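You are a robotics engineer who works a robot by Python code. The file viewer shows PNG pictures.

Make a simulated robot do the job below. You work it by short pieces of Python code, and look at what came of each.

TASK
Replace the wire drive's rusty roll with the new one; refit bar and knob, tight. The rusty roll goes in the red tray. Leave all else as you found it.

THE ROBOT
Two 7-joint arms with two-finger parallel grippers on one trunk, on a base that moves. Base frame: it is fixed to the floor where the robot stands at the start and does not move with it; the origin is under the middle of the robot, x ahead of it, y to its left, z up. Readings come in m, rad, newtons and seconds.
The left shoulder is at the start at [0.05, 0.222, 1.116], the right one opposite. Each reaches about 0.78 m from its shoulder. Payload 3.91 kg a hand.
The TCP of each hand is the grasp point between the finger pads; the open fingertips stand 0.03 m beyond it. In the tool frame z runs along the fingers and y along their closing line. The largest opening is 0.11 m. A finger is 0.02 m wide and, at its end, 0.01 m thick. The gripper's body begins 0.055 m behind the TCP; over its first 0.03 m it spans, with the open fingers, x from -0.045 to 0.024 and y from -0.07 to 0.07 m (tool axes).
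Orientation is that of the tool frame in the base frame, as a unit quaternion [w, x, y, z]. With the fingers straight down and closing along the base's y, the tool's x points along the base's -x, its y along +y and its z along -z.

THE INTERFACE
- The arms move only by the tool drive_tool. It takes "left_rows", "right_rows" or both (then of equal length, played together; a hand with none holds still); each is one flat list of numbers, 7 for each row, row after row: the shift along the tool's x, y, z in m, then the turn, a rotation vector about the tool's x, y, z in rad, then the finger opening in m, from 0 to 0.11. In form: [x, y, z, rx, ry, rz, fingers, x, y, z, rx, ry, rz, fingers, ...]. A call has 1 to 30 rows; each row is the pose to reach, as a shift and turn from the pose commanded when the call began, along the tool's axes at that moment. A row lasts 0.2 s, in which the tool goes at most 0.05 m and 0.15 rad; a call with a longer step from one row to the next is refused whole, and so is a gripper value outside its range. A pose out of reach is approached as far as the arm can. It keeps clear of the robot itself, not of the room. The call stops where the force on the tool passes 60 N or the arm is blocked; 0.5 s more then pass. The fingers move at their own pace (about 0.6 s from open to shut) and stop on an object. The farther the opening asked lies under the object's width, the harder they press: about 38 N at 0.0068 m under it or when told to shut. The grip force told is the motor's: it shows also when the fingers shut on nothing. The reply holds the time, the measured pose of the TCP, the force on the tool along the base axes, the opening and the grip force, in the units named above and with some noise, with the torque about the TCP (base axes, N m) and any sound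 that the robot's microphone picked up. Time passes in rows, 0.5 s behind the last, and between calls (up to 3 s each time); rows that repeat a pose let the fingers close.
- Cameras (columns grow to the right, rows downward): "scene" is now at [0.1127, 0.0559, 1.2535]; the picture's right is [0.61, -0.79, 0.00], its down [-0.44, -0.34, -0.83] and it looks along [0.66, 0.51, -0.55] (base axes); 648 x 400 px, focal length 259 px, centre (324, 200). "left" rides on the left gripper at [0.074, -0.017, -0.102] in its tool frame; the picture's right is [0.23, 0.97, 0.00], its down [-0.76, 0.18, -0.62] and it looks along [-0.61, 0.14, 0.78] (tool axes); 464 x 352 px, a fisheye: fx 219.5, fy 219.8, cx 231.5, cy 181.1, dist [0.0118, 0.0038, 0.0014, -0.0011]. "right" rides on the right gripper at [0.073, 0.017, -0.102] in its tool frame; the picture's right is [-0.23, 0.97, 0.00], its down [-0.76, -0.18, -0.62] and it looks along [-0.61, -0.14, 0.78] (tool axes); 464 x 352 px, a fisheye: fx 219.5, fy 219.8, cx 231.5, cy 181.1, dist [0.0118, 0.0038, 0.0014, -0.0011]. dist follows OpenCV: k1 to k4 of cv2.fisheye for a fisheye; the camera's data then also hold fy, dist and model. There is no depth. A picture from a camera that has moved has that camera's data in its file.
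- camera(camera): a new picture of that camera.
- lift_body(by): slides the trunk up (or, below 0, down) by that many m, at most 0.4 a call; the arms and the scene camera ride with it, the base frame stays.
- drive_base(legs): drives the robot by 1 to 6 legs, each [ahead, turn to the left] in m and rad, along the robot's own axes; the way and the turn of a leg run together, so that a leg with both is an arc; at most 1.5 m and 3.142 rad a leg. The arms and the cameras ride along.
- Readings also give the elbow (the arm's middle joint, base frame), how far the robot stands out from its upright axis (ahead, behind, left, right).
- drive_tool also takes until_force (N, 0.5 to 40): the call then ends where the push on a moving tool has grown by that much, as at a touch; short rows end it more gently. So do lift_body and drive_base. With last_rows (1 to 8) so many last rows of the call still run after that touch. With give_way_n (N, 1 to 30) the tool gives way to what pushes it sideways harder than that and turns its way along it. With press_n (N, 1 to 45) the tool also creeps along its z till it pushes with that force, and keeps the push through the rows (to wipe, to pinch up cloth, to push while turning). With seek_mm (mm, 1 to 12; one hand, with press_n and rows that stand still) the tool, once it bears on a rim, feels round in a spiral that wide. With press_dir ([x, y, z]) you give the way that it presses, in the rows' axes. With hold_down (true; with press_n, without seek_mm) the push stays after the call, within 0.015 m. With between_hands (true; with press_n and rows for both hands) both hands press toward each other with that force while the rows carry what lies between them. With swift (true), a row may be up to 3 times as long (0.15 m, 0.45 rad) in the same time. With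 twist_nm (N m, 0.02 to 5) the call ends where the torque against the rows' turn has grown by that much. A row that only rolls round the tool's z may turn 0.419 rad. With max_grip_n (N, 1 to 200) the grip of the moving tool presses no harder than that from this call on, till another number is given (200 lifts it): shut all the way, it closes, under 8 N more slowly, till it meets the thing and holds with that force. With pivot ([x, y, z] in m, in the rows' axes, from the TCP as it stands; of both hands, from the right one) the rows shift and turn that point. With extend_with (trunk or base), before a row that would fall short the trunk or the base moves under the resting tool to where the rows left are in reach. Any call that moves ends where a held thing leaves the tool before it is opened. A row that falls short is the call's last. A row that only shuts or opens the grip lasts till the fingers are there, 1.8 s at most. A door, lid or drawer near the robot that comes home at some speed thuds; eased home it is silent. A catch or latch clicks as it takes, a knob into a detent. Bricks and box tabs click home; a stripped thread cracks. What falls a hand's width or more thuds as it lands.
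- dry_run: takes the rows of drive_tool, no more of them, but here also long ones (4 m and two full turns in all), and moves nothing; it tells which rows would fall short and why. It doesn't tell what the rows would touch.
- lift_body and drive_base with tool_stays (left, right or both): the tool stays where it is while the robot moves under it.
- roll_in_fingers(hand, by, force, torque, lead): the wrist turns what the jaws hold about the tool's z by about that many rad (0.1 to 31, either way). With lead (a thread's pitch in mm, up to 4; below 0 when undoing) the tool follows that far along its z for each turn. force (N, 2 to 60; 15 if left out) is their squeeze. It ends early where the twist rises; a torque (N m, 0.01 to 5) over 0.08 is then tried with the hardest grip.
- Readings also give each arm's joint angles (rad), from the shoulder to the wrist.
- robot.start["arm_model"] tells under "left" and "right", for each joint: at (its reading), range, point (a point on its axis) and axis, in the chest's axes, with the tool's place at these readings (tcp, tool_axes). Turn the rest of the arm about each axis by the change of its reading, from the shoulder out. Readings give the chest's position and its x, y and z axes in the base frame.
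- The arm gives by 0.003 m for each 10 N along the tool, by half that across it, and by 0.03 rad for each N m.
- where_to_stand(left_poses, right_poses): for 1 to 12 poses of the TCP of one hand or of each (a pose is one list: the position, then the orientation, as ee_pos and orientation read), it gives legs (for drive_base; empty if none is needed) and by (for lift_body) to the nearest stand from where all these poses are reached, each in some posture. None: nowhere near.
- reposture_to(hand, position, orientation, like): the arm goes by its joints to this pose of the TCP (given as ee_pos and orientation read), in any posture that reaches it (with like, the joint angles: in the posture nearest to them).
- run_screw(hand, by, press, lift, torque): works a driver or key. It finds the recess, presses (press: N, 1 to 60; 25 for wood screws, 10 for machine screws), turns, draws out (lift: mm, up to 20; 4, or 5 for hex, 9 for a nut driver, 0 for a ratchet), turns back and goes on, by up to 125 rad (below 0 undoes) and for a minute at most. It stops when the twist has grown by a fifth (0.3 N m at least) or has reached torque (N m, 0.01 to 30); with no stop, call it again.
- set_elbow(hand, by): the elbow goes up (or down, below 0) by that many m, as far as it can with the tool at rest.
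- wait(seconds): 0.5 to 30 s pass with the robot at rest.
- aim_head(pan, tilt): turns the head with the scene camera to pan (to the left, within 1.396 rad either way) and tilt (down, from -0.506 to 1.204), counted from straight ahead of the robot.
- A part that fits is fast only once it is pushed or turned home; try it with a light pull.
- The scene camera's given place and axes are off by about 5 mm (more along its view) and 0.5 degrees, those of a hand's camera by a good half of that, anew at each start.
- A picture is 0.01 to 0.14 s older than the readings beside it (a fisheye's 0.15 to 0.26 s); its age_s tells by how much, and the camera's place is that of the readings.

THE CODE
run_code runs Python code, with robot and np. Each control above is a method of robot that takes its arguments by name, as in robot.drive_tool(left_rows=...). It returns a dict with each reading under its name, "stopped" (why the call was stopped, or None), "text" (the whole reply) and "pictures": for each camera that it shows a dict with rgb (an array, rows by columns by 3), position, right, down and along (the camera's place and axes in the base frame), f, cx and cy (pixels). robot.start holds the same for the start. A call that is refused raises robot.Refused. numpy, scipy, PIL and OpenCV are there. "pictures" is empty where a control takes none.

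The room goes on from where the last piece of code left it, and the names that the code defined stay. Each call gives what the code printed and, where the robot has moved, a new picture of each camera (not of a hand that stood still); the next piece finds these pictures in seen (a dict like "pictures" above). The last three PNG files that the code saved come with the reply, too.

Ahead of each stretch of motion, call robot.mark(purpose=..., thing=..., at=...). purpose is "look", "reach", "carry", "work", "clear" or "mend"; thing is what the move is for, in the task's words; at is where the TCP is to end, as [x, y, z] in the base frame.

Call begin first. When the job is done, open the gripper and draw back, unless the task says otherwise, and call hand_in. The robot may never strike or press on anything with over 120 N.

Request:
begin()

```text
The code runs in /workdir/runs/start0.
time: 0.0
left_ee_pos: [0.2746, 0.2957, 1.0858]
left_orientation: [0.001, 0.001, 1.0, 0.0]
left_wrist_force: [0.4, -0.8, 0.3]
left_wrist_torque: [-0.02, 0.02, -0.02]
left_opening: 0.1097
left_grip_force: 0.0
left_joint angles: [0.0, 1.96, 0.492, 2.264, -0.96, 1.663, -2.321]
left_elbow: [0.0693, 0.4947, 1.2353]
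right_ee_pos: [0.3401, 0.0302, 1.0519]
right_orientation: [-0.001, 0.0, 1.0, 0.001]
right_wrist_force: [-0.2, 0.3, -0.2]
right_wrist_torque: [-0.02, 0.02, -0.03]
right_opening: 0.11
right_grip_force: 0.1
right_joint angles: [1.754, 0.159, -1.34, 1.758, -1.34, 1.787, -1.496]
right_elbow: [0.3429, -0.2518, 1.1745]
trunk travel left (down, up): [-0.358, 0.124]
robot x, y, heading: [-0.0018, 0.0035, 0.0]
stands out: [0.402, 0.293, 0.566, 0.304]
chest position: [-0.0009, 0.0008, 1.1163]
chest axes: [[1.0, 0.0, 0.0], [0.0, 1.0, 0.0], [0.0, 0.0, 1.0]]
head pan, tilt: [0.656, 0.588]
at 0 s; pictures: scene, right, left
```

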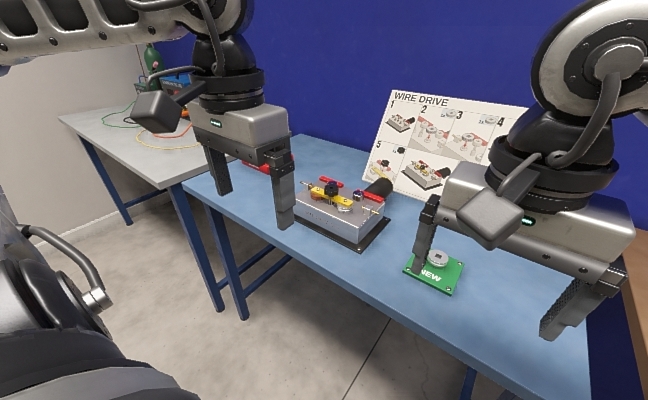

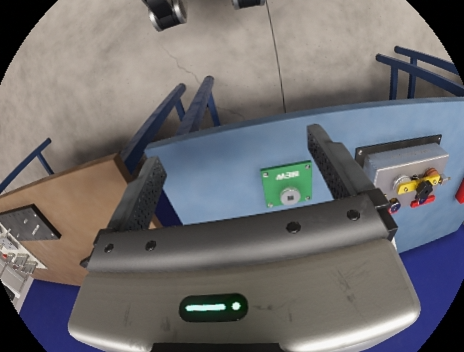

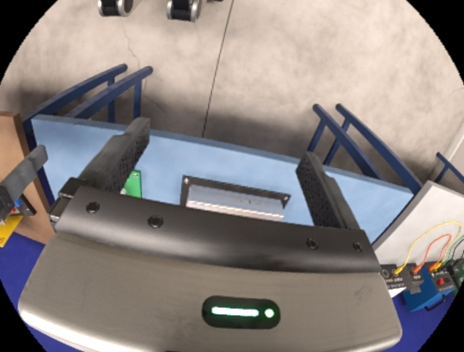

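```python
from PIL import Image
import cv2
s=robot.start
print(s.keys())
for k,p in s['pictures'].items():
    print(k,{a:b for a,b in p.items() if a!='rgb'})
print(s['arm_model'])
def crop(p,box,scale,name):
    im=Image.fromarray(p['rgb'] if isinstance(p,dict) else p).crop(box)
    im=im.resize((int(im.width*scale),int(im.height*scale)),Image.BICUBIC); im.save(name)
p=s['pictures']['scene']
crop(p,(350,80,540,220),6,'a.png')
crop(p,(270,160,480,310),6,'b.png')
crop(s['pictures']['right'],(240,120,464,250),5,'c.png')
```

```text
dict_keys(['stopped', 'text', 'time', 'left_ee_pos', 'left_orientation', 'left_wrist_force', 'left_wrist_torque', 'left_opening', 'left_grip_force', 'left_joint angles', 'left_elbow', 'right_ee_pos', 'right_orientation', 'right_wrist_force', 'right_wrist_torque', 'right_opening', 'right_grip_force', 'right_joint angles', 'right_elbow', 'trunk travel left (down, up)', 'robot x, y, heading', 'stands out', 'chest position', 'chest axes', 'head pan, tilt', 'pictures', 'arm_model'])
scene {'position': array([0.1127, 0.0559, 1.2535]), 'right': array([ 0.6098, -0.7926,  0.    ]), 'down': array([-0.4398, -0.3383, -0.832 ]), 'along': array([ 0.6594,  0.5073, -0.5548]), 'f': 258.8, 'cx': 324.0, 'cy': 200.0, 'age_s': 0.036}
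right {'position': array([0.2666, 0.0487, 1.1526]), 'right': array([2.269e-01, 9.739e-01, 2.000e-04]), 'down': array([ 0.7607, -0.1773,  0.6245]), 'along': array([ 0.6082, -0.1416, -0.7811]), 'f': 219.5, 'cx': 231.5, 'cy': 181.1, 'fy': 219.8, 'dist': array([ 0.0118,  0.0038,  0.0014, -0.0011]), 'model': 'fisheye', 'age_s': 0.252}
left {'position': array([0.2007, 0.2777, 1.1905]), 'right': array([-2.268e-01,  9.739e-01, -7.000e-04]), 'down': array([0.7625, 0.178 , 0.6221]), 'along': array([ 0.6061,  0.1406, -0.783 ]), 'f': 219.5, 'cx': 231.5, 'cy': 181.1, 'fy': 219.8, 'dist': array([ 0.0118,  0.0038,  0.0014, -0.0011]), 'model': 'fisheye', 'age_s': 0.194}
{'left': {'at': [0.00017, 1.96035, 0.49148, 2.26404, -0.95906, 1.66382, -2.32094], 'range': [[-1.15192, 2.96706], [-0.40143, 2.56563], [-2.56563, 2.56563], [0.03491, 2.51327], [-2.86234, 2.86234], [-2.00713, 2.00713], [-3.00197, 3.00197]], 'point': [[0.05, 0.1578, 0.0], [0.05, 0.2222, 0.0], [0.05, 0.3048, 0.0339], [0.0676, 0.494, 0.1217], [0.1414, 0.4387, 0.1418], [0.2742, 0.296, 0.16], [0.2742, 0.2959, 0.105]], 'axis': [[0.0, -1.0, 0.0], [1.0, 0.0, 0.0001], [0.0, -0.9251, -0.3798], [0.472, 0.3348, -0.8156], [-0.6782, 0.729, -0.0932], [0.7322, 0.6811, -0.0008], [0.0003, 0.0008, 1.0]], 'slides': [False, False, False, False, False, False, False], 'tcp': [0.2741, 0.2958, -0.03], 'tool_axes': [[-1.0, 0.0009, 0.0003], [0.0009, 1.0, -0.0008], [-0.0003, -0.0008, -1.0]]}, 'right': {'at': [1.75353, 0.159, -1.33989, 1.75807, -1.34041, 1.78652, -1.4961], 'range': [[-1.15192, 2.96706], [-0.40143, 2.56563], [-2.56563, 2.56563], [0.03491, 2.51327], [-2.86234, 2.86234], [-2.00713, 2.00713], [-3.00197, 3.00197]], 'point': [[0.05, -0.1578, 0.0], [0.05, -0.2222, 0.0], [0.1367, -0.2364, 0.016], [0.3412, -0.2501, 0.0584], [0.3539, -0.1599,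 0.0827], [0.3397, 0.0308, 0.1249], [0.3397, 0.0309, 0.0699]], 'axis': [[0.0, -1.0, 0.0], [0.1817, 0.0, -0.9834], [0.971, -0.1583, 0.1794], [-0.2125, -0.226, 0.9507], [-0.0727, 0.9739, 0.2152], [-0.9972, -0.0744, -0.0004], [0.0003, 0.0012, -1.0]], 'slides': [False, False, False, False, False, False, False], 'tcp': [0.3398, 0.031, -0.0651], 'tool_axes': [[-1.0, 0.0002, -0.0003], [0.0002, 1.0, 0.0012], [0.0003, 0.0012, -1.0]]}}
at 0 s; pictures: a.png, b.png, c.png
```

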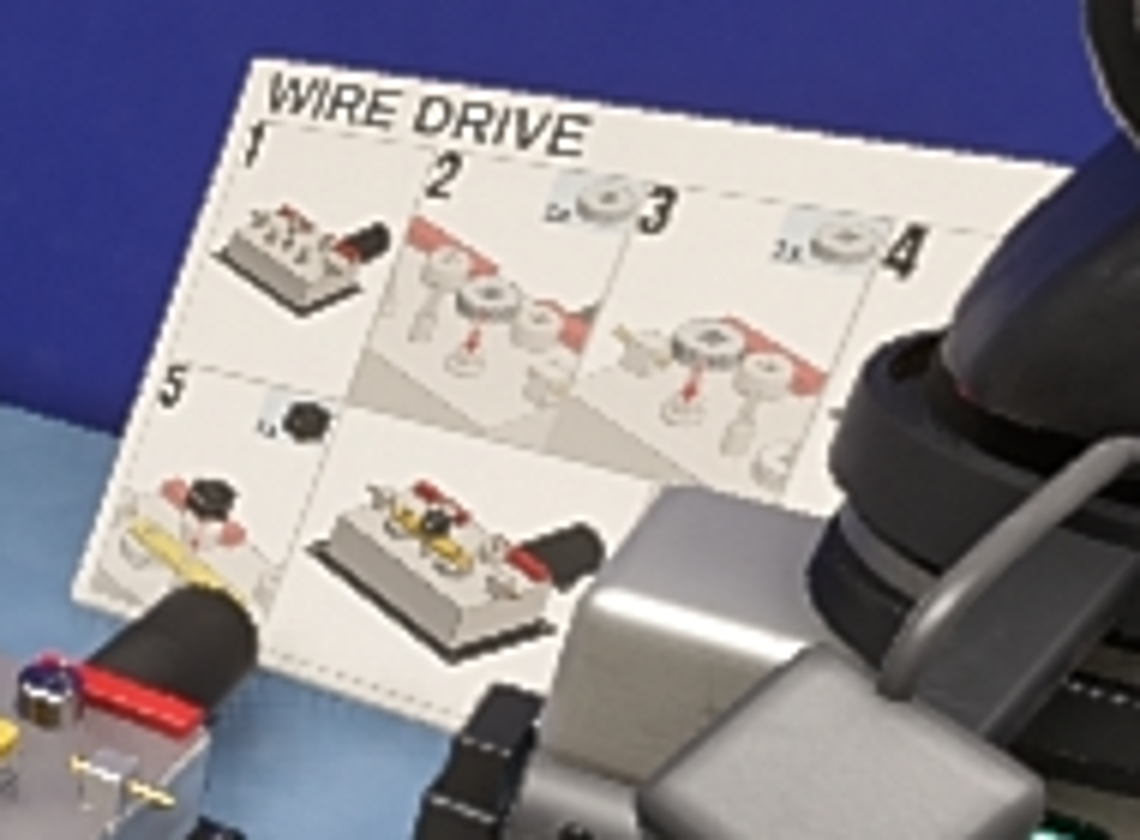

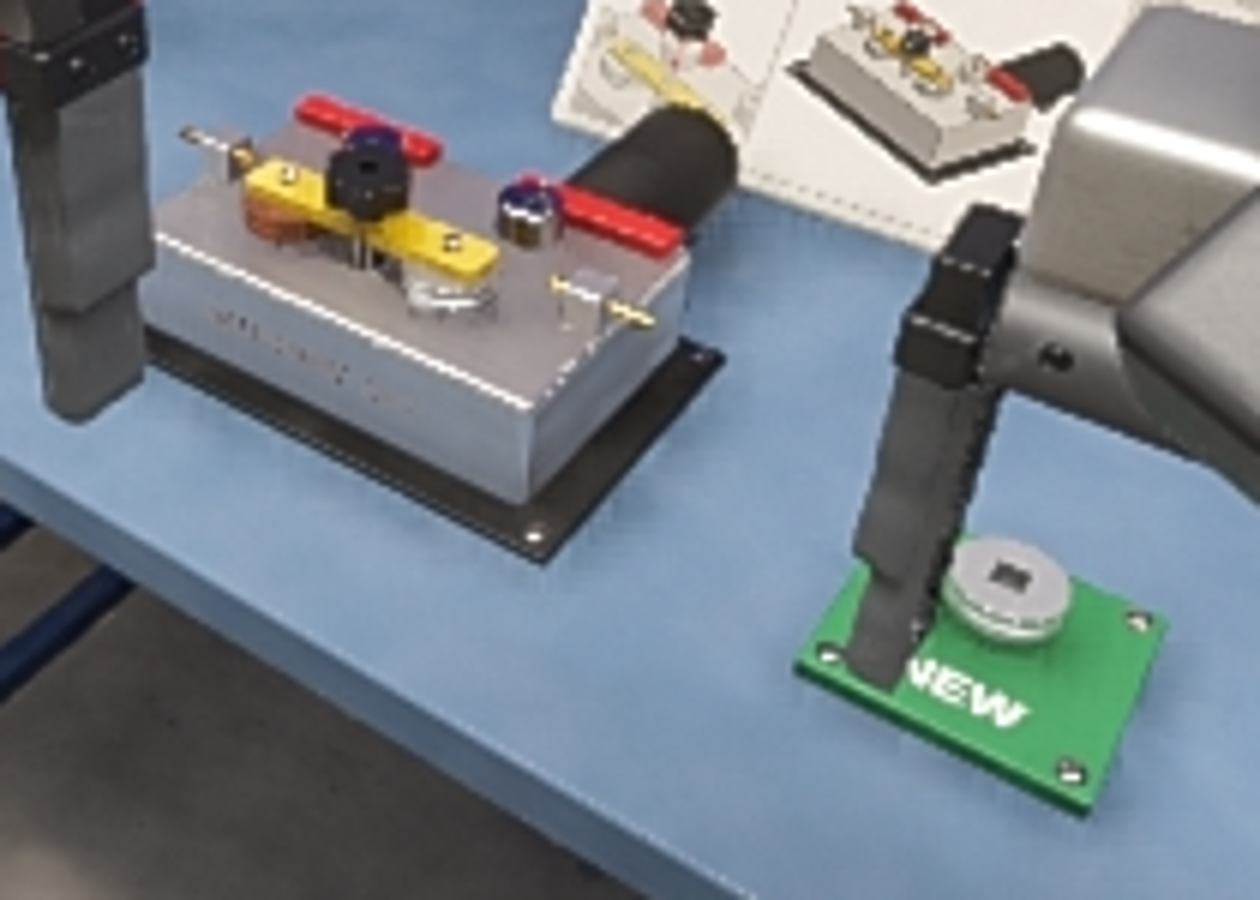

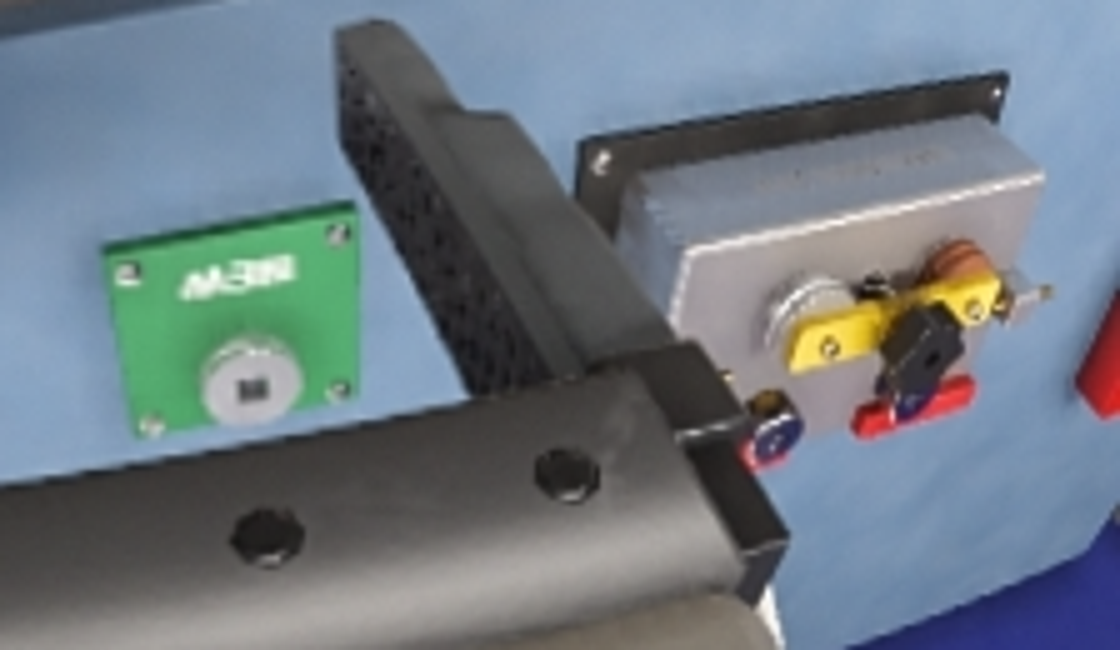

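```python
from scipy.spatial.transform import Rotation as Rot
from scipy.optimize import least_squares
def ray(p,u,v):
    if p.get('model')=='fisheye':
        K=np.array([[p['f'],0,p['cx']],[0,p['fy'],p['cy']],[0,0,1.]])
        x=(u-p['cx'])/p['f']; y=(v-p['cy'])/p['fy']; td=np.hypot(x,y); t=td; k=p['dist']
        for _ in range(20):
            t=td/(1+k[0]*t**2+k[1]*t**4+k[2]*t**6+k[3]*t**8)
        d=np.array([np.sin(t)*x/max(td,1e-9),np.sin(t)*y/max(td,1e-9),np.cos(t)])
    else:
        d=np.array([(u-p['cx'])/p['f'],(v-p['cy'])/p['f'],1.])
    w=d[0]*np.array(p['right'])+d[1]*np.array(p['down'])+d[2]*np.array(p['along'])
    return np.array(p['position']),w/np.linalg.norm(w)
def proj(p,X):
    X=np.asarray(X,float); d=X-np.array(p['position'])
    x=d@np.array(p['right']);y=d@np.array(p['down']);z=d@np.array(p['along'])
    if p.get('model')=='fisheye':
        r=np.hypot(x,y);t=np.arctan2(r,z);k=p['dist'];td=t*(1+k[0]*t**2+k[1]*t**4+k[2]*t**6+k[3]*t**8)
        return np.stack([p['cx']+p['f']*td*x/r,p['cy']+p['fy']*td*y/r],-1)
    return np.stack([p['cx']+p['f']*x/z,p['cy']+p['f']*y/z],-1)
def tri(obs):
    A=np.zeros((3,3));b=np.zeros(3);rs=[ray(*o) for o in obs]
    for o,d in rs:
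        M=np.eye(3)-np.outer(d,d);A+=M;b+=M@o
    X=np.linalg.solve(A,b)
    return X,[round(float(np.linalg.norm(np.cross(X-o,d))),4) for o,d in rs]
def onz(p,u,v,z):
    o,d=ray(p,u,v);return o+d*(z-o[2])/d[2]
def avg(cam,n=6):
    ps=[robot.camera(camera=cam)['pictures'][cam] for _ in range(n)]
    q=dict(ps[-1]);q['rgb']=np.mean([x['rgb'].astype(float) for x in ps],0).round().astype(np.uint8)
    for k in ('position','right','down','along'): q[k]=np.mean([x[k] for x in ps],0)
    return q
np.set_printoptions(precision=4,suppress=True)
S0=avg('scene');R0=avg('right');L0=avg('left')
print(S0['position'],R0['position'])
def cs(x,y,box,sc): return (box[0]+x/sc-0.5,box[1]+y/sc-0.5)
bs=(270,160);br=(240,120)
for n,a,b in [('newroll',(1010,575),(253,388)),('g screw front right',(1070,771),(128,273)),('g screw front left',(831,655),(338,233)),('g back right',(1140,620),(151,424)),('base screw',(534,537),(601,160)),('pinR',(452,241),(829,347)),('pinL',(289,176),(975,309)),('knob',(368,166),(932,358)),('box corner',(529,407),(686,252))]:
    print(n,*tri([(S0,*cs(*a,bs,6)),(R0,*cs(*b,br,5))]))
crop(S0,(290,165,400,260),10,'a.png')
crop(R0,(370,150,464,225),12,'b.png')
crop(S0,(0,0,648,400),2,'c.png')
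```

```text
[0.1127 0.0559 1.2535] [0.2666 0.0487 1.1526]
newroll [0.5669 0.0989 0.8518] [0.0046, 0.0046]
g screw front right [0.508  0.0583 0.8402] [0.004, 0.004]
g screw front left [0.5302 0.1431 0.8134] [0.004, 0.004]
g back right [0.5646 0.0572 0.8611] [0.004, 0.004]
base screw [0.535  0.2712 0.7915] [0.004, 0.004]
pinR [0.5922 0.3565 0.8748] [0.0034, 0.0034]
pinL [0.5846 0.4416 0.8812] [0.0026, 0.0026]
knob [0.5884 0.3999 0.8991] [0.0033, 0.0033]
box corner [0.5512 0.2886 0.842 ] [0.0037, 0.0037]
at 0 s; pictures: a.png, b.png, c.png
```

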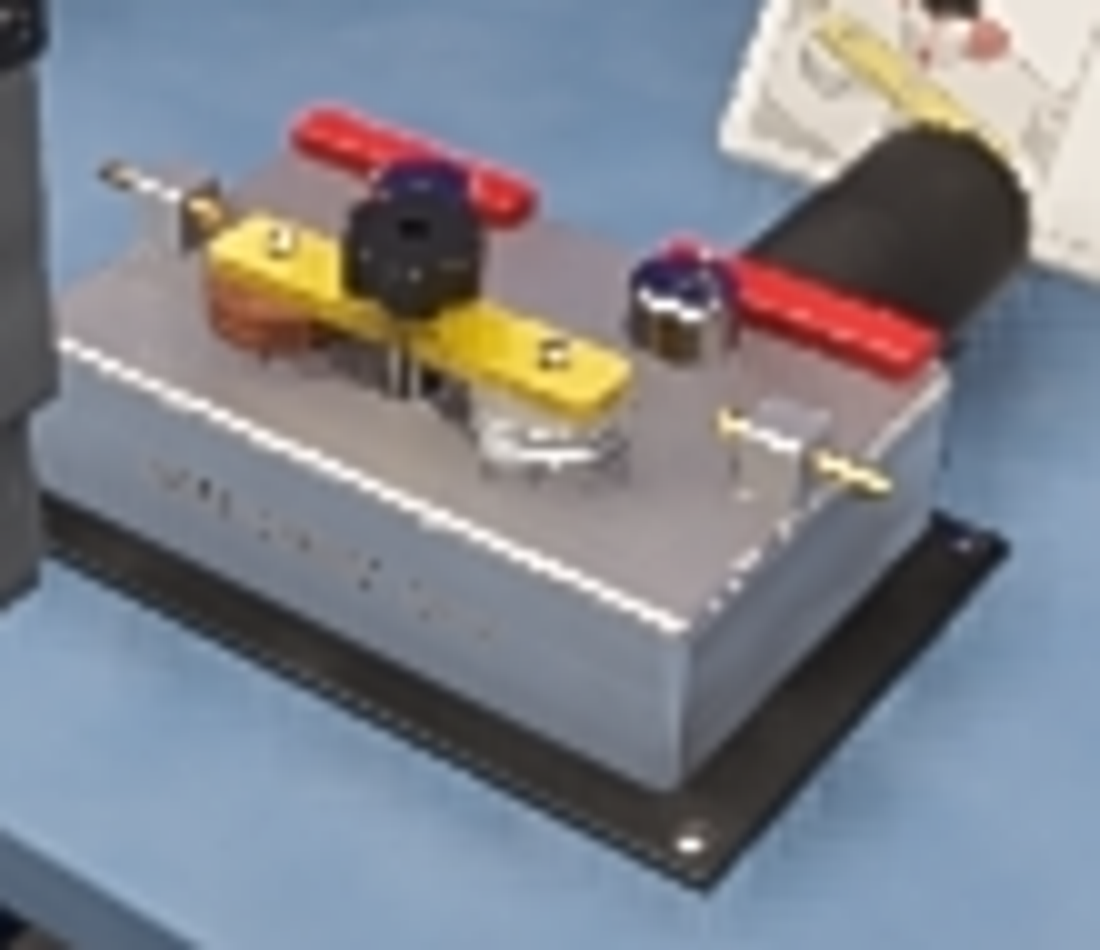

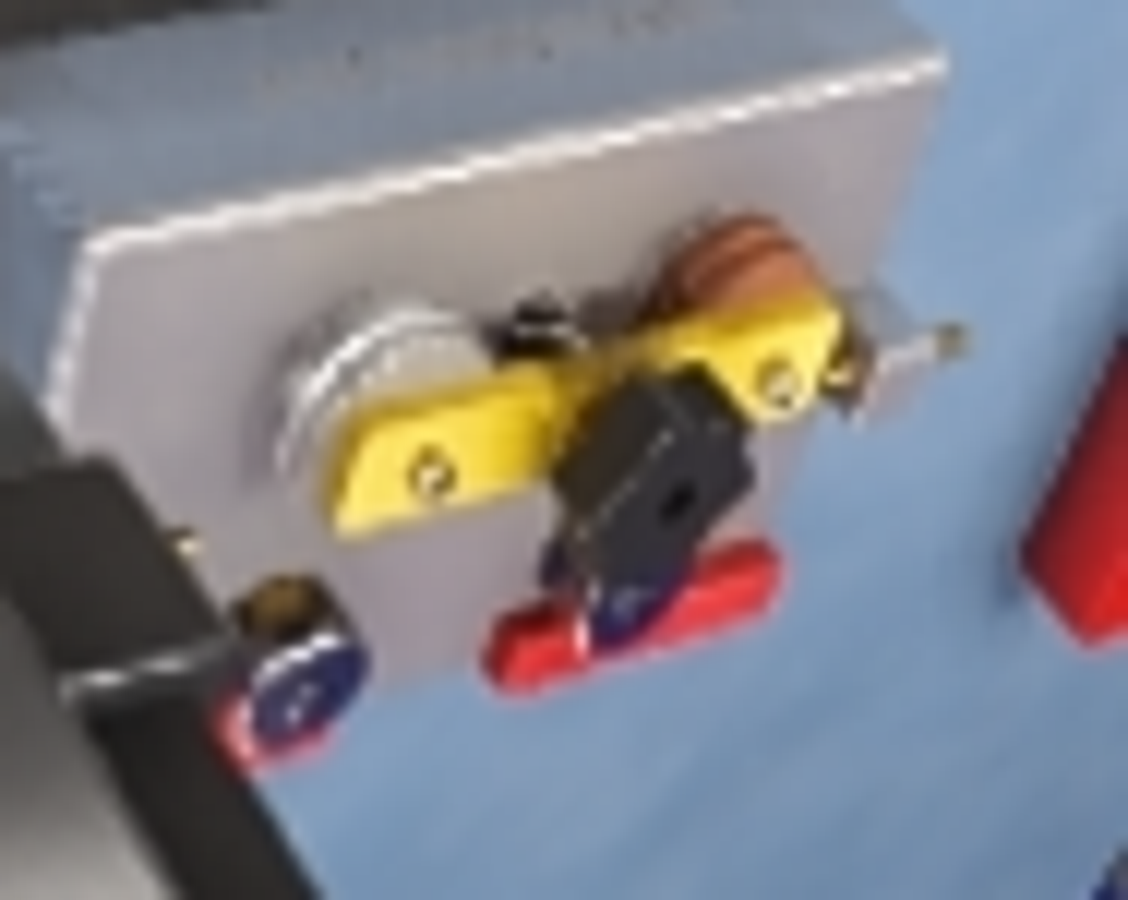

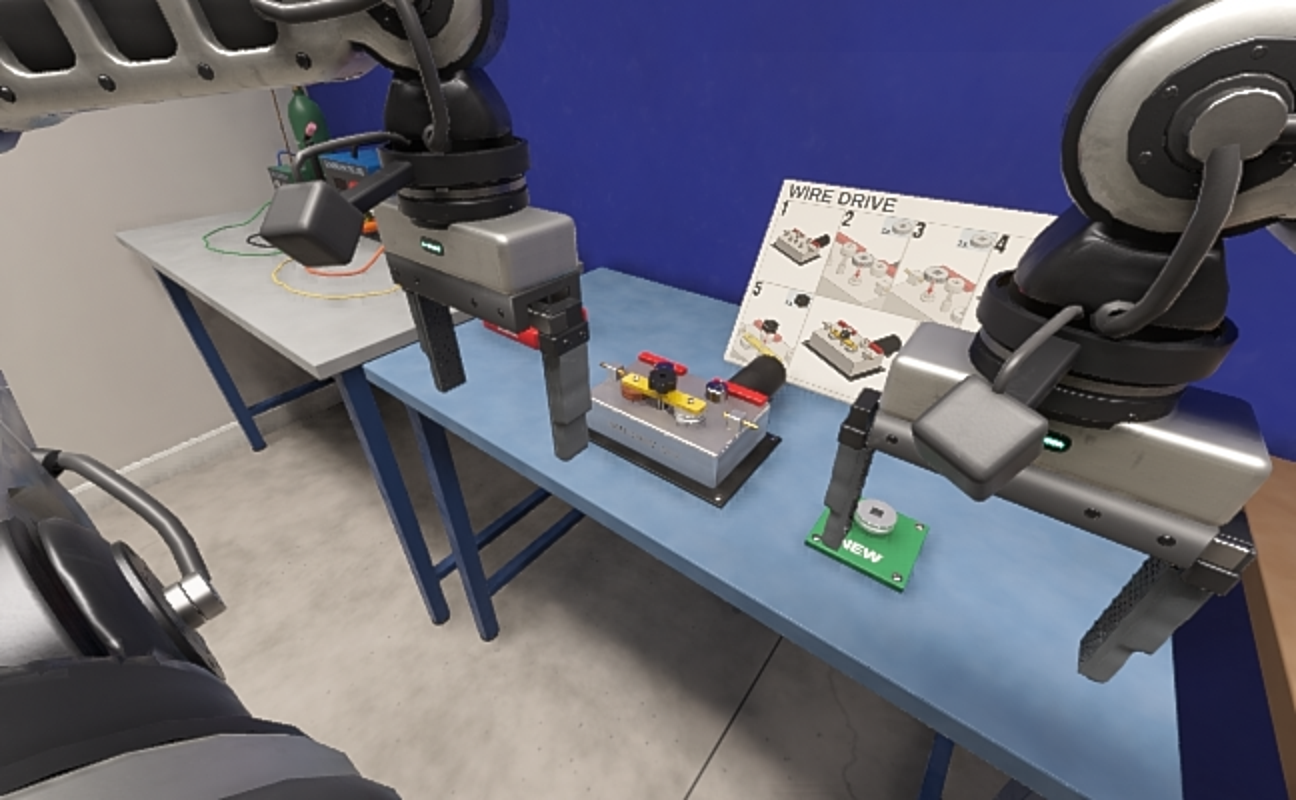

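```python
crop(L0,(110,150,310,240),6,'a.png')
crop(R0,(340,120,464,225),9,'b.png')
crop(S0,(395,235,475,305),12,'c.png')
```

```text
at 0 s; pictures: a.png, b.png, c.png
```

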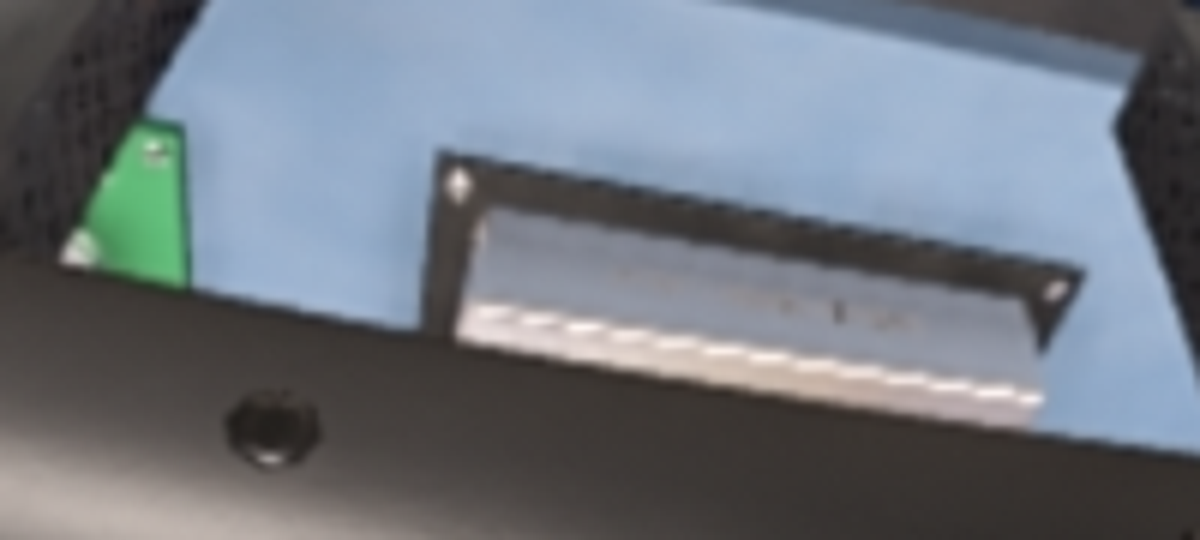

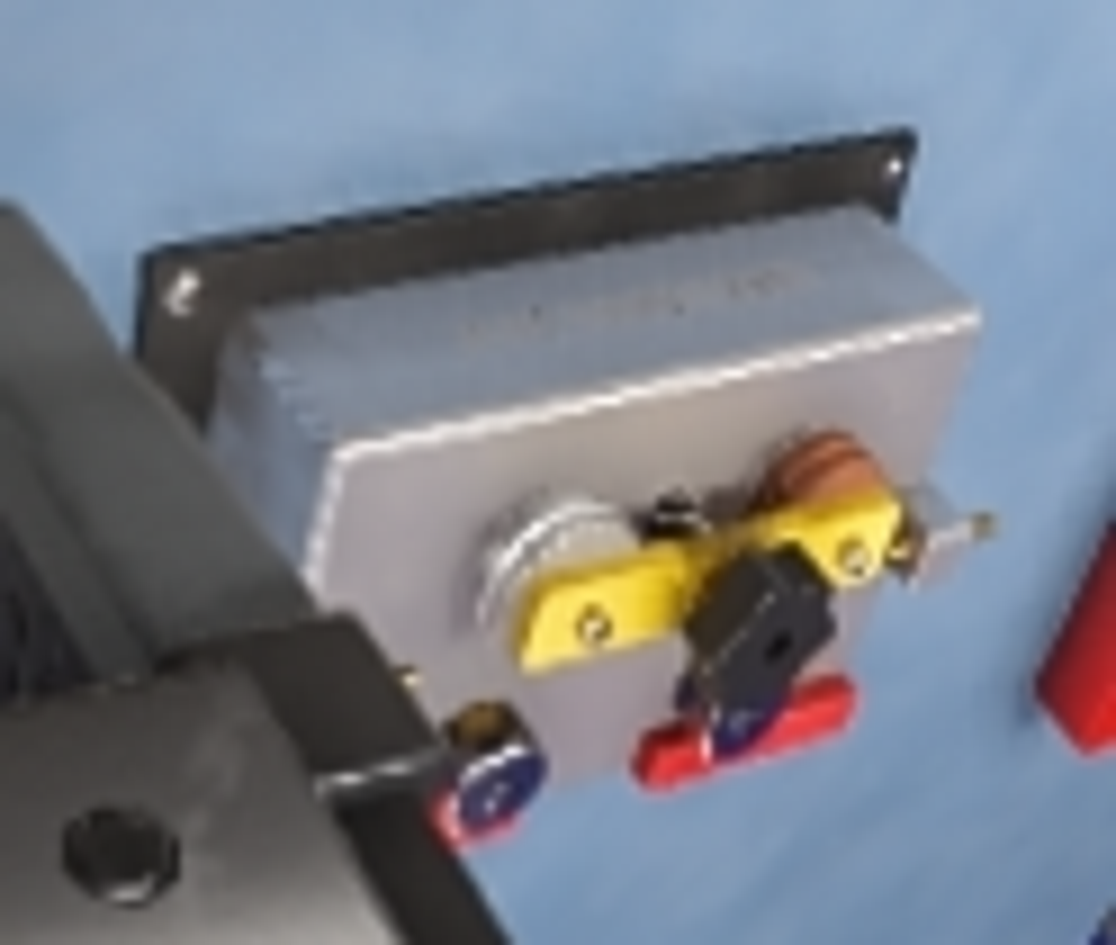

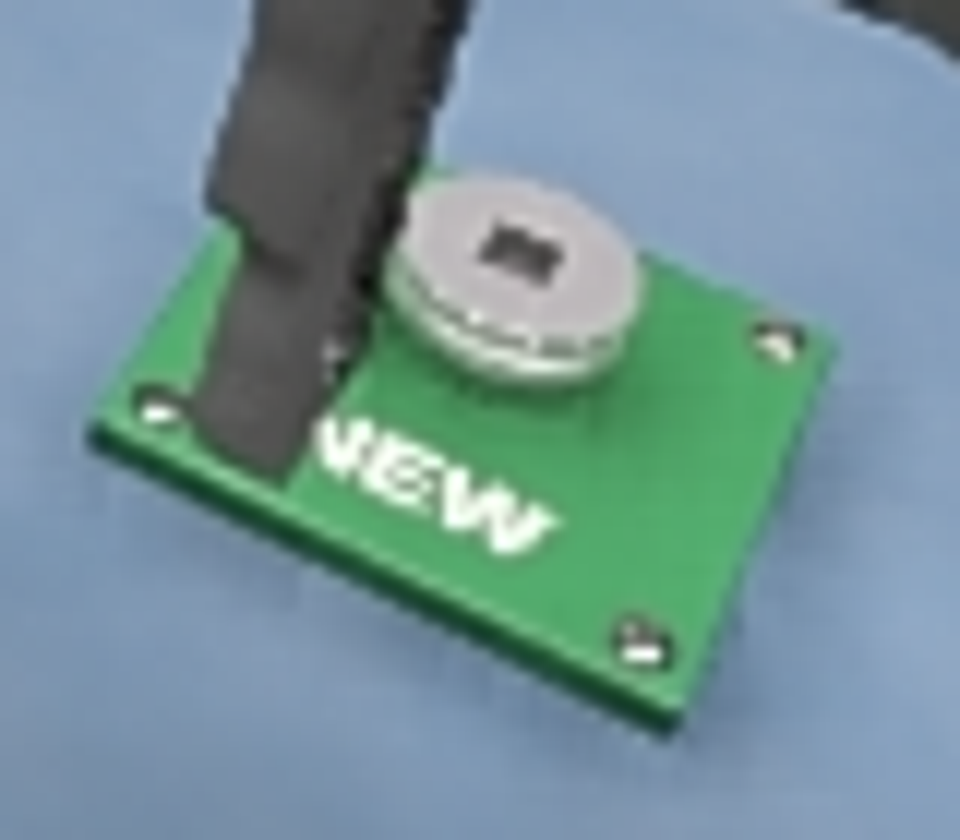

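```python
bl=(110,150);b2=(340,120)
print('screw FR',*tri([(L0,*cs(458,183,bl,6)),(R0,*cs(181,291,b2,9))]),*tri([(L0,*cs(458,183,bl,6)),(S0,*cs(534,537,bs,6))]))
print('screw FL',*tri([(L0,*cs(1055,290,bl,6)),(R0,*cs(893,167,b2,9))]))
print('box FL',*tri([(L0,*cs(1042,398,bl,6)),(R0,*cs(978,316,b2,9))]))
print('box FR',*tri([(L0,*cs(468,308,bl,6)),(R0,*cs(338,455,b2,9))]),*tri([(L0,*cs(468,308,bl,6)),(S0,*cs(529,407,bs,6))]))
print('green FL',*tri([(L0,*cs(155,152,bl,6)),(R0,*cs(338,233,br,5))]),*tri([(L0,*cs(155,152,bl,6)),(S0,*cs(831,655,bs,6))]))
for z in (0.80,0.81,0.82,0.83):
    print(z,'tray',onz(S0,265,174,z),onz(S0,243,163,z),onz(R0,455.5,196,z))
for z in (0.88,0.9,0.92):
    print(z,onz(S0,*cs(452,241,bs,6),z),onz(S0,*cs(289,176,bs,6),z),onz(R0,*cs(829,347,br,5),z),onz(R0,*cs(975,309,br,5),z))
```

```text
screw FR [0.5068 0.247  0.8231] [0.0017, 0.0017] [0.4869 0.2487 0.8463] [0.0012, 0.0012]
screw FL [0.5088 0.479  0.8203] [0.0012, 0.0012]
box FL [0.5204 0.469  0.8693] [0.0014, 0.0014]
box FR [0.5159 0.2597 0.8752] [0.0012, 0.0012] [0.496  0.2607 0.8955] [0.0015, 0.0015]
green FL [0.5118 0.134  0.8312] [0.0018, 0.0018] [0.4984 0.1399 0.847 ] [0.0019, 0.0019]
0.8 tray [0.656  0.7507 0.8   ] [0.6656 0.8922 0.8   ] [0.7819 0.7265 0.8   ]
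0.81 tray [0.6441 0.7354 0.81  ] [0.6534 0.8737 0.81  ] [0.7673 0.7072 0.81  ]
0.82 tray [0.6321 0.7201 0.82  ] [0.6413 0.8553 0.82  ] [0.7527 0.688  0.82  ]
0.83 tray [0.6201 0.7048 0.83  ] [0.6291 0.8369 0.83  ] [0.7381 0.6688 0.83  ]
0.88 [0.591  0.3553 0.88  ] [0.5902 0.4455 0.88  ] [0.5812 0.347  0.88  ] [0.5822 0.4398 0.88  ]
0.9 [0.5654 0.3393 0.9   ] [0.5647 0.4247 0.9   ] [0.5582 0.3251 0.9   ] [0.559  0.4111 0.9   ]
0.92 [0.5398 0.3233 0.92  ] [0.5391 0.4038 0.92  ] [0.5351 0.3032 0.92  ] [0.5359 0.3824 0.92  ]
at 0 s; pictures: none, as the robot has not moved
```

```python
print('edge',onz(L0,200,143,0.818),onz(L0,400,197,0.818),onz(L0,36,120,0.818),onz(R0,280,119,0.818),onz(S0,183,185,0.818))
print('legs',onz(L0,150,69,0),onz(L0,125,67,0),onz(L0,317,106,0),onz(L0,338,106,0),onz(S0,244,319,0),onz(S0,220,311,0))
print('wheels',onz(L0,182,20,0.04),onz(L0,113,15,0.04),onz(R0,170,27,0.04),onz(R0,248,6,0.04))
qd=[0,0,1,0]
r=robot.where_to_stand(left_poses=[[0.555,0.365,0.93]+qd,[0.555,0.41,0.9]+qd,[0.57,0.1,0.86]+qd,[0.69,0.77,0.86]+qd],right_poses=[[0.555,0.34,0.92]+qd,[0.555,0.34,1.0]+qd])
print(r)
crop(L0,(0,0,464,352),2.5,'a.png');crop(R0,(0,0,464,352),2.5,'b.png');crop(S0,(220,130,320,200),10,'c.png')
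```

```text
edge [0.4114 0.264  0.818 ] [0.4352 0.8341 0.818 ] [ 0.4156 -0.1408  0.818 ] [0.4178 0.0956 0.818 ] [0.4159 0.8801 0.818 ]
legs [ 0.4661 -0.1161  0.    ] [ 0.4688 -0.2686  0.    ] [0.4629 0.8513 0.    ] [0.4186 0.9823 0.    ] [ 0.472   0.8539 -0.    ] [0.4231 0.9919 0.    ]
wheels [0.1803 0.027  0.04  ] [ 0.1756 -0.3499  0.04  ] [ 0.1597 -0.2248  0.04  ] [0.1571 0.1515 0.04  ]
{'stopped': None, 'text': 'legs: [[0.0, 0.927], [0.375, 0.0], [0.0, -1.189]]\nby: 0.1', 'legs': [[0.0, 0.927], [0.375, 0.0], [0.0, -1.189]], 'by': 0.1, 'pictures': {}}
at 0 s; pictures: scene, a.png, b.png, c.png
```

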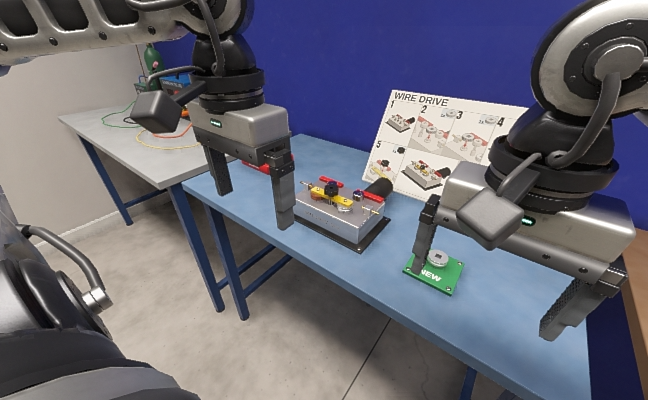

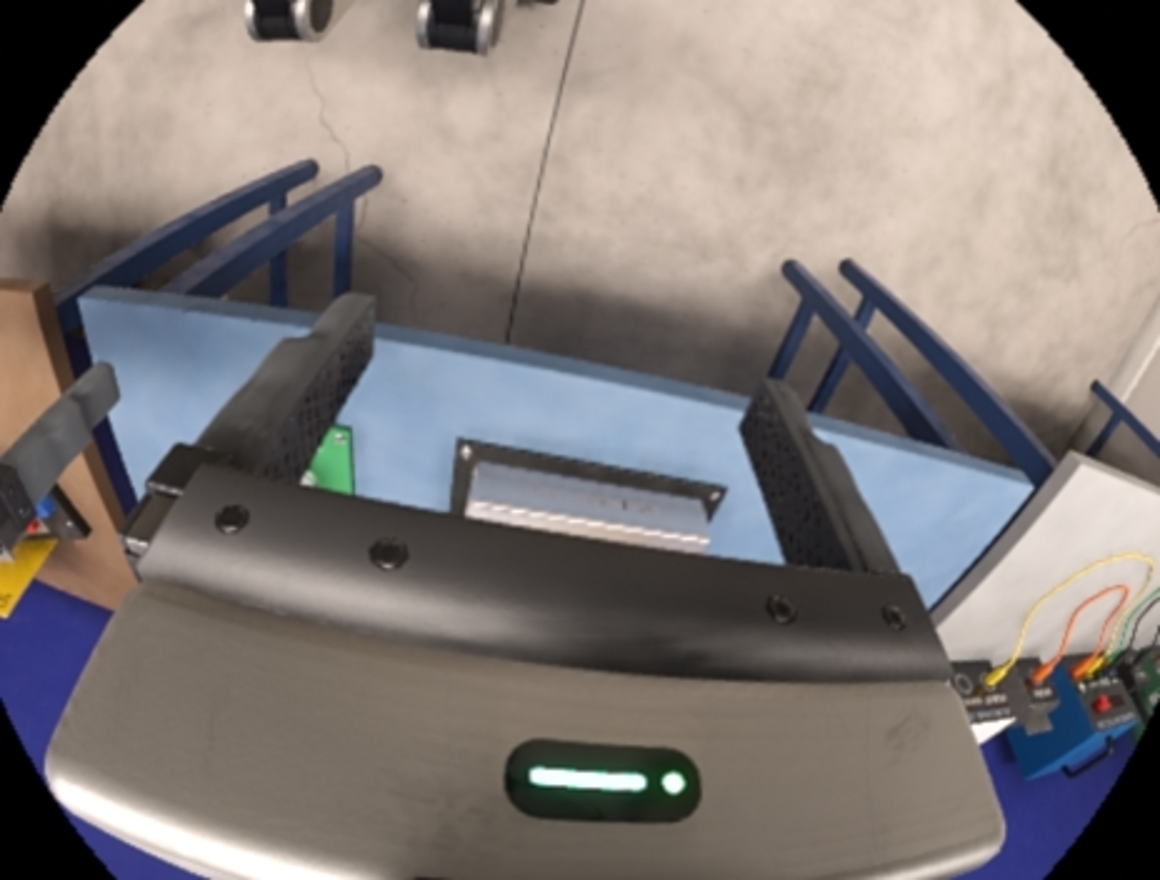

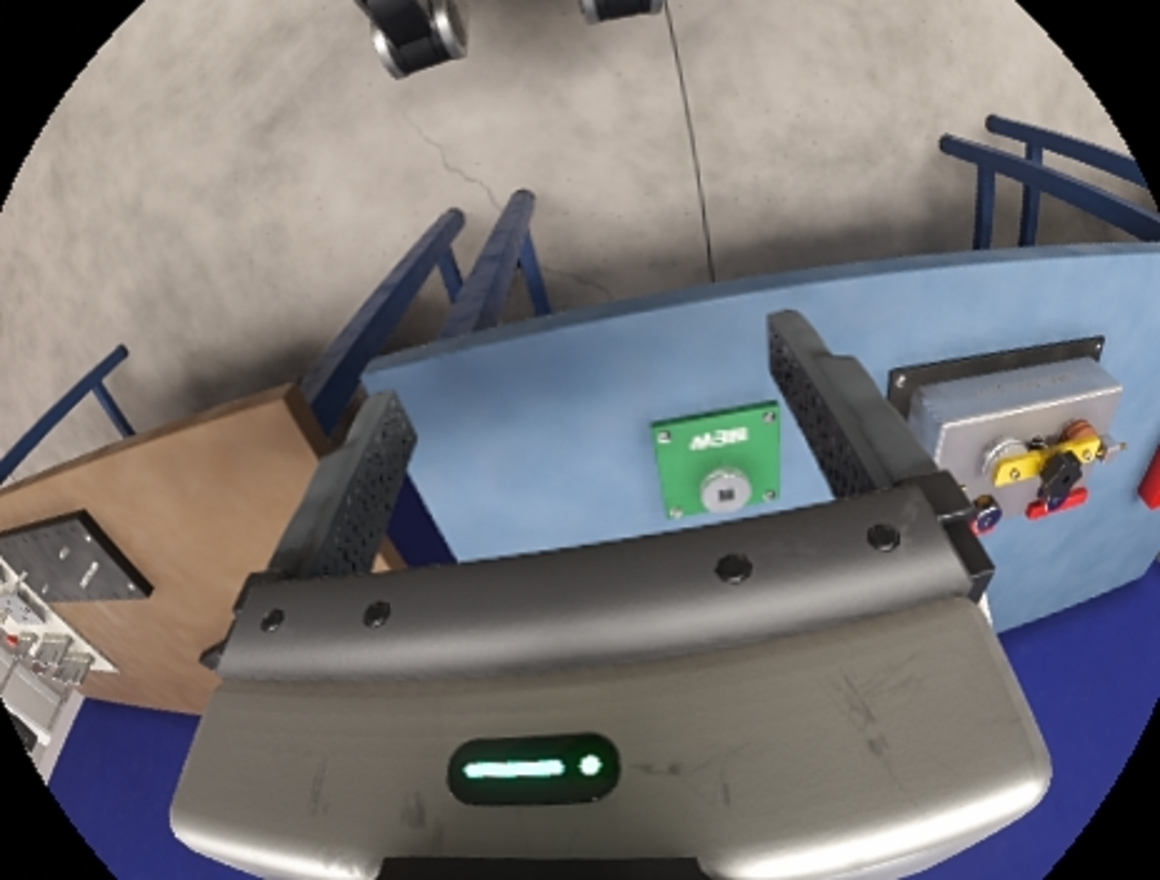

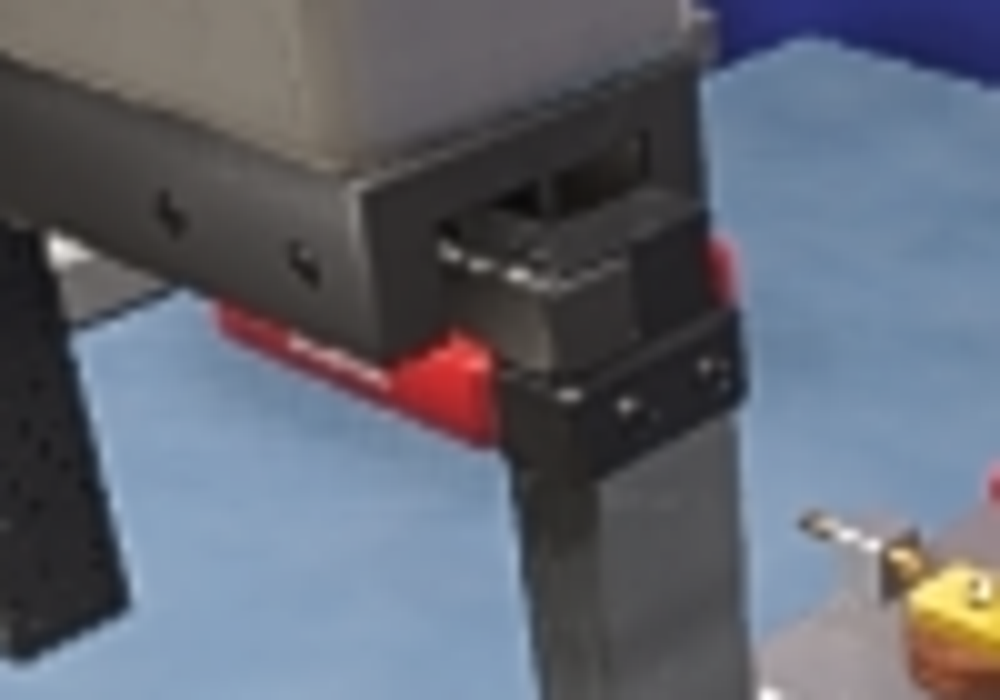

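```python
AM=robot.start['arm_model']
def fk(h,q,full=False):
    m=AM[h];R=np.eye(3);t=np.zeros(3);pts=[]
    for i in range(7):
        a=np.array(m['axis'][i]);a=a/np.linalg.norm(a);p=np.array(m['point'][i])
        pts.append(R@p+t)
        Ri=Rot.from_rotvec(a*(q[i]-m['at'][i])).as_matrix()
        t=R@(p-Ri@p)+t;R=R@Ri
    out=(R@np.array(m['tcp'])+t,R@np.array(m['tool_axes']).T)
    return out+(pts,) if full else out
RD=np.diag([-1.,1,-1])
def Ry(yaw): return Rot.from_euler('z',yaw).as_matrix()@RD
def ik(h,P,Rm,stand,q0,w=0.01):
    x,y,hd,z=stand;Rc=Rot.from_euler('z',hd).as_matrix()
    Pc=Rc.T@(np.array(P)-[x,y,z]);Rt=Rc.T@Rm
    rg=np.array(AM[h]['range']);q0=np.clip(q0,rg[:,0]+0.06,rg[:,1]-0.06)
    def f(q):
        p,R=fk(h,q);return np.r_[(p-Pc)*10,Rot.from_matrix(Rt.T@R).as_rotvec()*2,w*(q-q0)]
    s=least_squares(f,q0,bounds=(rg[:,0]+0.05,rg[:,1]-0.05))
    return s.x,np.linalg.norm(s.fun[:3])/10
print('tray',onz(S0,*cs(480,445,(220,130),10),0.82),onz(S0,*cs(222,335,(220,130),10),0.82))
for stand in [(0.2,0.3,0,1.116),(0.2,0.3,0,1.2),(0.17,0.28,0,1.2)]:
    print(stand)
    q=np.array(s['left_joint angles']) if isinstance(s,dict) else None
    for P,yaw in [((0.555,0.365,0.94),0),((0.555,0.365,0.94),-1.2),((0.52,0.56,0.86),-0.5),((0.555,0.41,0.91),-1.57),((0.68,0.76,0.87),0),((0.57,0.1,0.87),-1.57),((0.555,0.41,1.0),-1.57)]:
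        q,e=ik('left',P,Ry(yaw),stand,q);print('L',P,yaw,q.round(2),round(e,4))
    q=np.array(s['right_joint angles'])
    for P,yaw in [((0.555,0.365,0.93),1.57),((0.555,0.365,1.0),1.57),((0.5,-0.1,1.0),1.57)]:
        q,e=ik('right',P,Ry(yaw),stand,q);print('R',P,yaw,q.round(2),round(e,4))
```

```text
tray [0.6375 0.7131 0.82  ] [0.6382 0.8593 0.82  ]
(0.2, 0.3, 0, 1.116)
L (0.555, 0.365, 0.94) 0 [-1.1   2.52  1.14  2.15 -1.33  1.13 -1.73] 0.0283
L (0.555, 0.365, 0.94) -1.2 [-1.1   2.52  1.14  2.15 -1.33  1.13 -2.93] 0.0283
L (0.52, 0.56, 0.86) -0.5 [-1.1   2.02  0.77  2.28 -1.67  1.16 -2.55] 0.0
L (0.555, 0.41, 0.91) -1.57 [-1.1   2.52  1.    2.31 -1.64  1.08 -2.95] 0.021
L (0.68, 0.76, 0.87) 0 [-1.1   2.14  0.63  1.35 -1.22  1.11 -2.95] 0.0062
L (0.57, 0.1, 0.87) -1.57 [-1.1   2.52  1.06  2.3  -1.65  0.56 -2.95] 0.2297
L (0.555, 0.41, 1.0) -1.57 [-1.1   2.52  1.36  2.25 -1.38  1.42 -2.95] 0.0266
R (0.555, 0.365, 0.93) 1.57 [ 1.63  0.07 -1.62  1.76 -1.57  1.52 -2.95] 0.0101
R (0.555, 0.365, 1.0) 1.57 [ 1.57  0.04 -1.33  1.72 -1.57  1.81 -2.95] 0.0119
R (0.5, -0.1, 1.0) 1.57 [ 1.86  1.24 -1.62  2.46 -1.47  1.96 -2.95] 0.1063
(0.2, 0.3, 0, 1.2)
L (0.555, 0.365, 0.94) 0 [-1.1   2.52  0.87  2.2  -1.5   0.84 -1.71] 0.0524
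L (0.555, 0.365, 0.94) -1.2 [-1.1   2.52  0.87  2.2  -1.5   0.84 -2.91] 0.0524
L (0.52, 0.56, 0.86) -0.5 [-1.1   2.41  0.33  2.16 -1.8   0.63 -2.32] 0.0
L (0.555, 0.41, 0.91) -1.57 [-1.1   2.52  0.7   2.3  -1.87  0.76 -2.95] 0.04
L (0.68, 0.76, 0.87) 0 [-1.1   2.33  0.22  1.41 -1.    0.67 -2.95] 0.0226
L (0.57, 0.1, 0.87) -1.57 [-1.1   2.52  0.9   2.3  -1.76  0.47 -2.95] 0.2684
L (0.555, 0.41, 1.0) -1.57 [-1.1   2.52  1.03  2.31 -1.62  1.11 -2.95] 0.021
R (0.555, 0.365, 0.93) 1.57 [ 1.68  0.   -1.95  1.72 -1.57  1.18 -2.95] 0.0078
R (0.555, 0.365, 1.0) 1.57 [ 1.64  0.07 -1.68  1.76 -1.57  1.46 -2.95] 0.0097
R (0.5, -0.1, 1.0) 1.57 [ 2.16  1.08 -2.52  2.46 -1.97  1.48 -2.95] 0.0909
(0.17, 0.28, 0, 1.2)
L (0.555, 0.365, 0.94) 0 [-1.1   2.52  0.84  2.11 -1.46  0.85 -1.82] 0.0462
L (0.555, 0.365, 0.94) -1.2 [-1.1   2.52  0.85  2.14 -1.51  0.85 -2.95] 0.046
L (0.52, 0.56, 0.86) -0.5 [-1.1   2.38  0.34  2.04 -1.64  0.63 -2.54] 0.0
L (0.555, 0.41, 0.91) -1.57 [-1.1   2.52  0.66  2.24 -1.92  0.74 -2.95] 0.0356
L (0.68, 0.76, 0.87) 0 [-1.1   2.36  0.21  1.36 -0.99  0.64 -2.95] 0.0383
L (0.57, 0.1, 0.87) -1.57 [-1.1   2.52  0.88  2.27 -1.79  0.47 -2.95] 0.2571
L (0.555, 0.41, 1.0) -1.57 [-1.1   2.52  0.99  2.25 -1.68  1.11 -2.95] 0.0263
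R (0.555, 0.365, 0.93) 1.57 [ 1.69 -0.06 -1.97  1.61 -1.57  1.16 -2.95] 0.014
R (0.555, 0.365, 1.0) 1.57 [ 1.68  0.01 -1.72  1.65 -1.57  1.41 -2.95] 0.0165
R (0.5, -0.1, 1.0) 1.57 [ 2.19  1.05 -2.52  2.46 -1.99  1.41 -2.95] 0.0846
at 0 s; pictures: none, as the robot has not moved
```

```python
def ikm(h,P,Rm,stand,q0):
    x,y,hd,z=stand;Rc=Rot.from_euler('z',hd).as_matrix()
    Pc=Rc.T@(np.array(P)-[x,y,z]);Rt=Rc.T@Rm
    rg=np.array(AM[h]['range']);mid=rg.mean(1);hw=(rg[:,1]-rg[:,0])/2
    q0=np.clip(q0,rg[:,0]+0.06,rg[:,1]-0.06)
    def f(q):
        p,R=fk(h,q);return np.r_[(p-Pc)*30,Rot.from_matrix(Rt.T@R).as_rotvec()*6,0.05*((q-mid)/hw)**3]
    s_=least_squares(f,q0,bounds=(rg[:,0]+0.03,rg[:,1]-0.03),max_nfev=60)
    el=Rc@fk(h,s_.x,True)[2][3]+[x,y,z]
    return s_.x,np.linalg.norm(s_.fun[:3])/30,el
for stand in [(0.2,0.3,0,1.2),(0.2,0.3,-0.2,1.2)]:
    print(stand)
    q=np.array([1.3,0.5,-1.2,1.8,-1.3,1.5,0])
    for P,yaw in [((0.555,0.365,0.94),1.57),((0.555,0.365,1.02),1.57),((0.52,0.56,0.86),1.57),((0.555,0.41,0.91),1.57),((0.69,0.76,0.87),2.2),((0.57,0.1,0.87),1.57),((0.57,0.1,0.98),1.57),((0.555,0.41,1.0),1.57)]:
        q,e,el=ikm('left',P,Ry(yaw),stand,q);print('L',P,yaw,q.round(2),round(e,4),el.round(2))
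    q=np.array(s['right_joint angles'])
    for P,yaw in [((0.555,0.365,0.93),-1.57),((0.555,0.365,1.0),-1.57),((0.5,-0.15,1.0),-1.57)]:
        q,e,el=ikm('right',P,Ry(yaw),stand,q);print('R',P,yaw,q.round(2),round(e,4),el.round(2))
```

```text
(0.2, 0.3, 0, 1.2)
L (0.555, 0.365, 0.94) 1.57 [ 1.57  0.49 -1.81  2.   -1.67  1.35 -0.05] 0.0 [0.52 0.64 1.19]
L (0.555, 0.365, 1.02) 1.57 [ 1.81  0.5  -1.79  2.03 -1.43  1.39 -0.07] 0.0 [0.51 0.65 1.26]
L (0.52, 0.56, 0.86) 1.57 [ 1.01  1.17 -1.51  2.16 -2.01  1.32 -0.54] 0.0 [0.36 0.79 1.13]
L (0.555, 0.41, 0.91) 1.57 [ 1.45  0.64 -1.79  2.04 -1.8   1.36 -0.14] 0.0 [0.5  0.69 1.17]
L (0.69, 0.76, 0.87) 2.2 [ 1.23  1.02 -1.51  1.11 -1.63  1.28 -0.85] 0.0 [0.41 0.77 1.14]
L (0.57, 0.1, 0.87) 1.57 [ 1.16 -0.37 -1.57  1.01 -1.98  1.45 -0.18] 0.0091 [0.5  0.4  1.09]
L (0.57, 0.1, 0.98) 1.57 [ 1.48 -0.37 -1.57  1.1  -1.67  1.53 -0.1 ] 0.0059 [0.52 0.4  1.17]
L (0.555, 0.41, 1.0) 1.57 [ 1.74  0.66 -1.79  2.1  -1.52  1.4  -0.14] 0.0 [0.49 0.69 1.24]
R (0.555, 0.365, 0.93) -1.57 [ 1.53  0.05 -1.79  1.65 -1.63  1.35  0.04] 0.0 [0.55 0.08 1.18]
R (0.555, 0.365, 1.0) -1.57 [ 1.74  0.05 -1.77  1.69 -1.43  1.37  0.03] 0.0 [0.54 0.08 1.25]
R (0.5, -0.15, 1.0) -1.57 [ 0.53  1.84 -0.74  2.05 -1.44  1.3  -1.27] 0.0 [ 0.23 -0.21  1.27]
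(0.2, 0.3, -0.2, 1.2)
L (0.555, 0.365, 0.94) 1.57 [ 1.52  0.76 -1.78  2.18 -1.74  1.39  0.07] 0.0 [0.56 0.65 1.18]
L (0.555, 0.365, 1.02) 1.57 [ 1.8   0.76 -1.78  2.21 -1.47  1.44  0.05] 0.0 [0.55 0.65 1.25]
L (0.52, 0.56, 0.86) 1.57 [ 0.52  1.46 -1.12  2.3  -2.06  1.21 -0.47] 0.0 [0.38 0.79 1.16]
L (0.555, 0.41, 0.91) 1.57 [ 1.36  0.93 -1.72  2.22 -1.87  1.4  -0.04] 0.0 [0.52 0.69 1.16]
L (0.69, 0.76, 0.87) 2.2 [ 0.95  1.36 -1.28  1.3  -1.61  1.23 -0.81] 0.0 [0.42 0.78 1.16]
L (0.57, 0.1, 0.87) 1.57 [ 1.31 -0.18 -1.73  1.16 -1.77  1.37  0.  ] 0.0 [0.55 0.38 1.12]
L (0.57, 0.1, 0.98) 1.57 [ 1.61 -0.15 -1.73  1.28 -1.48  1.43  0.05] 0.0 [0.57 0.39 1.21]
L (0.555, 0.41, 1.0) 1.57 [ 1.7   0.95 -1.75  2.29 -1.57  1.46 -0.04] 0.0 [0.52 0.7  1.22]
R (0.555, 0.365, 0.93) -1.57 [ 1.48 -0.18 -1.75  1.46 -1.64  1.4  -0.12] 0.0 [0.5  0.09 1.17]
R (0.555, 0.365, 1.0) -1.57 [ 1.7  -0.17 -1.72  1.5  -1.43  1.41 -0.12] 0.0 [0.5  0.08 1.23]
R (0.5, -0.15, 1.0) -1.57 [ 1.47  1.38 -1.49  1.92 -1.6   1.56 -1.24] 0.0 [ 0.22 -0.23  1.19]
at 0 s; pictures: none, as the robot has not moved
```

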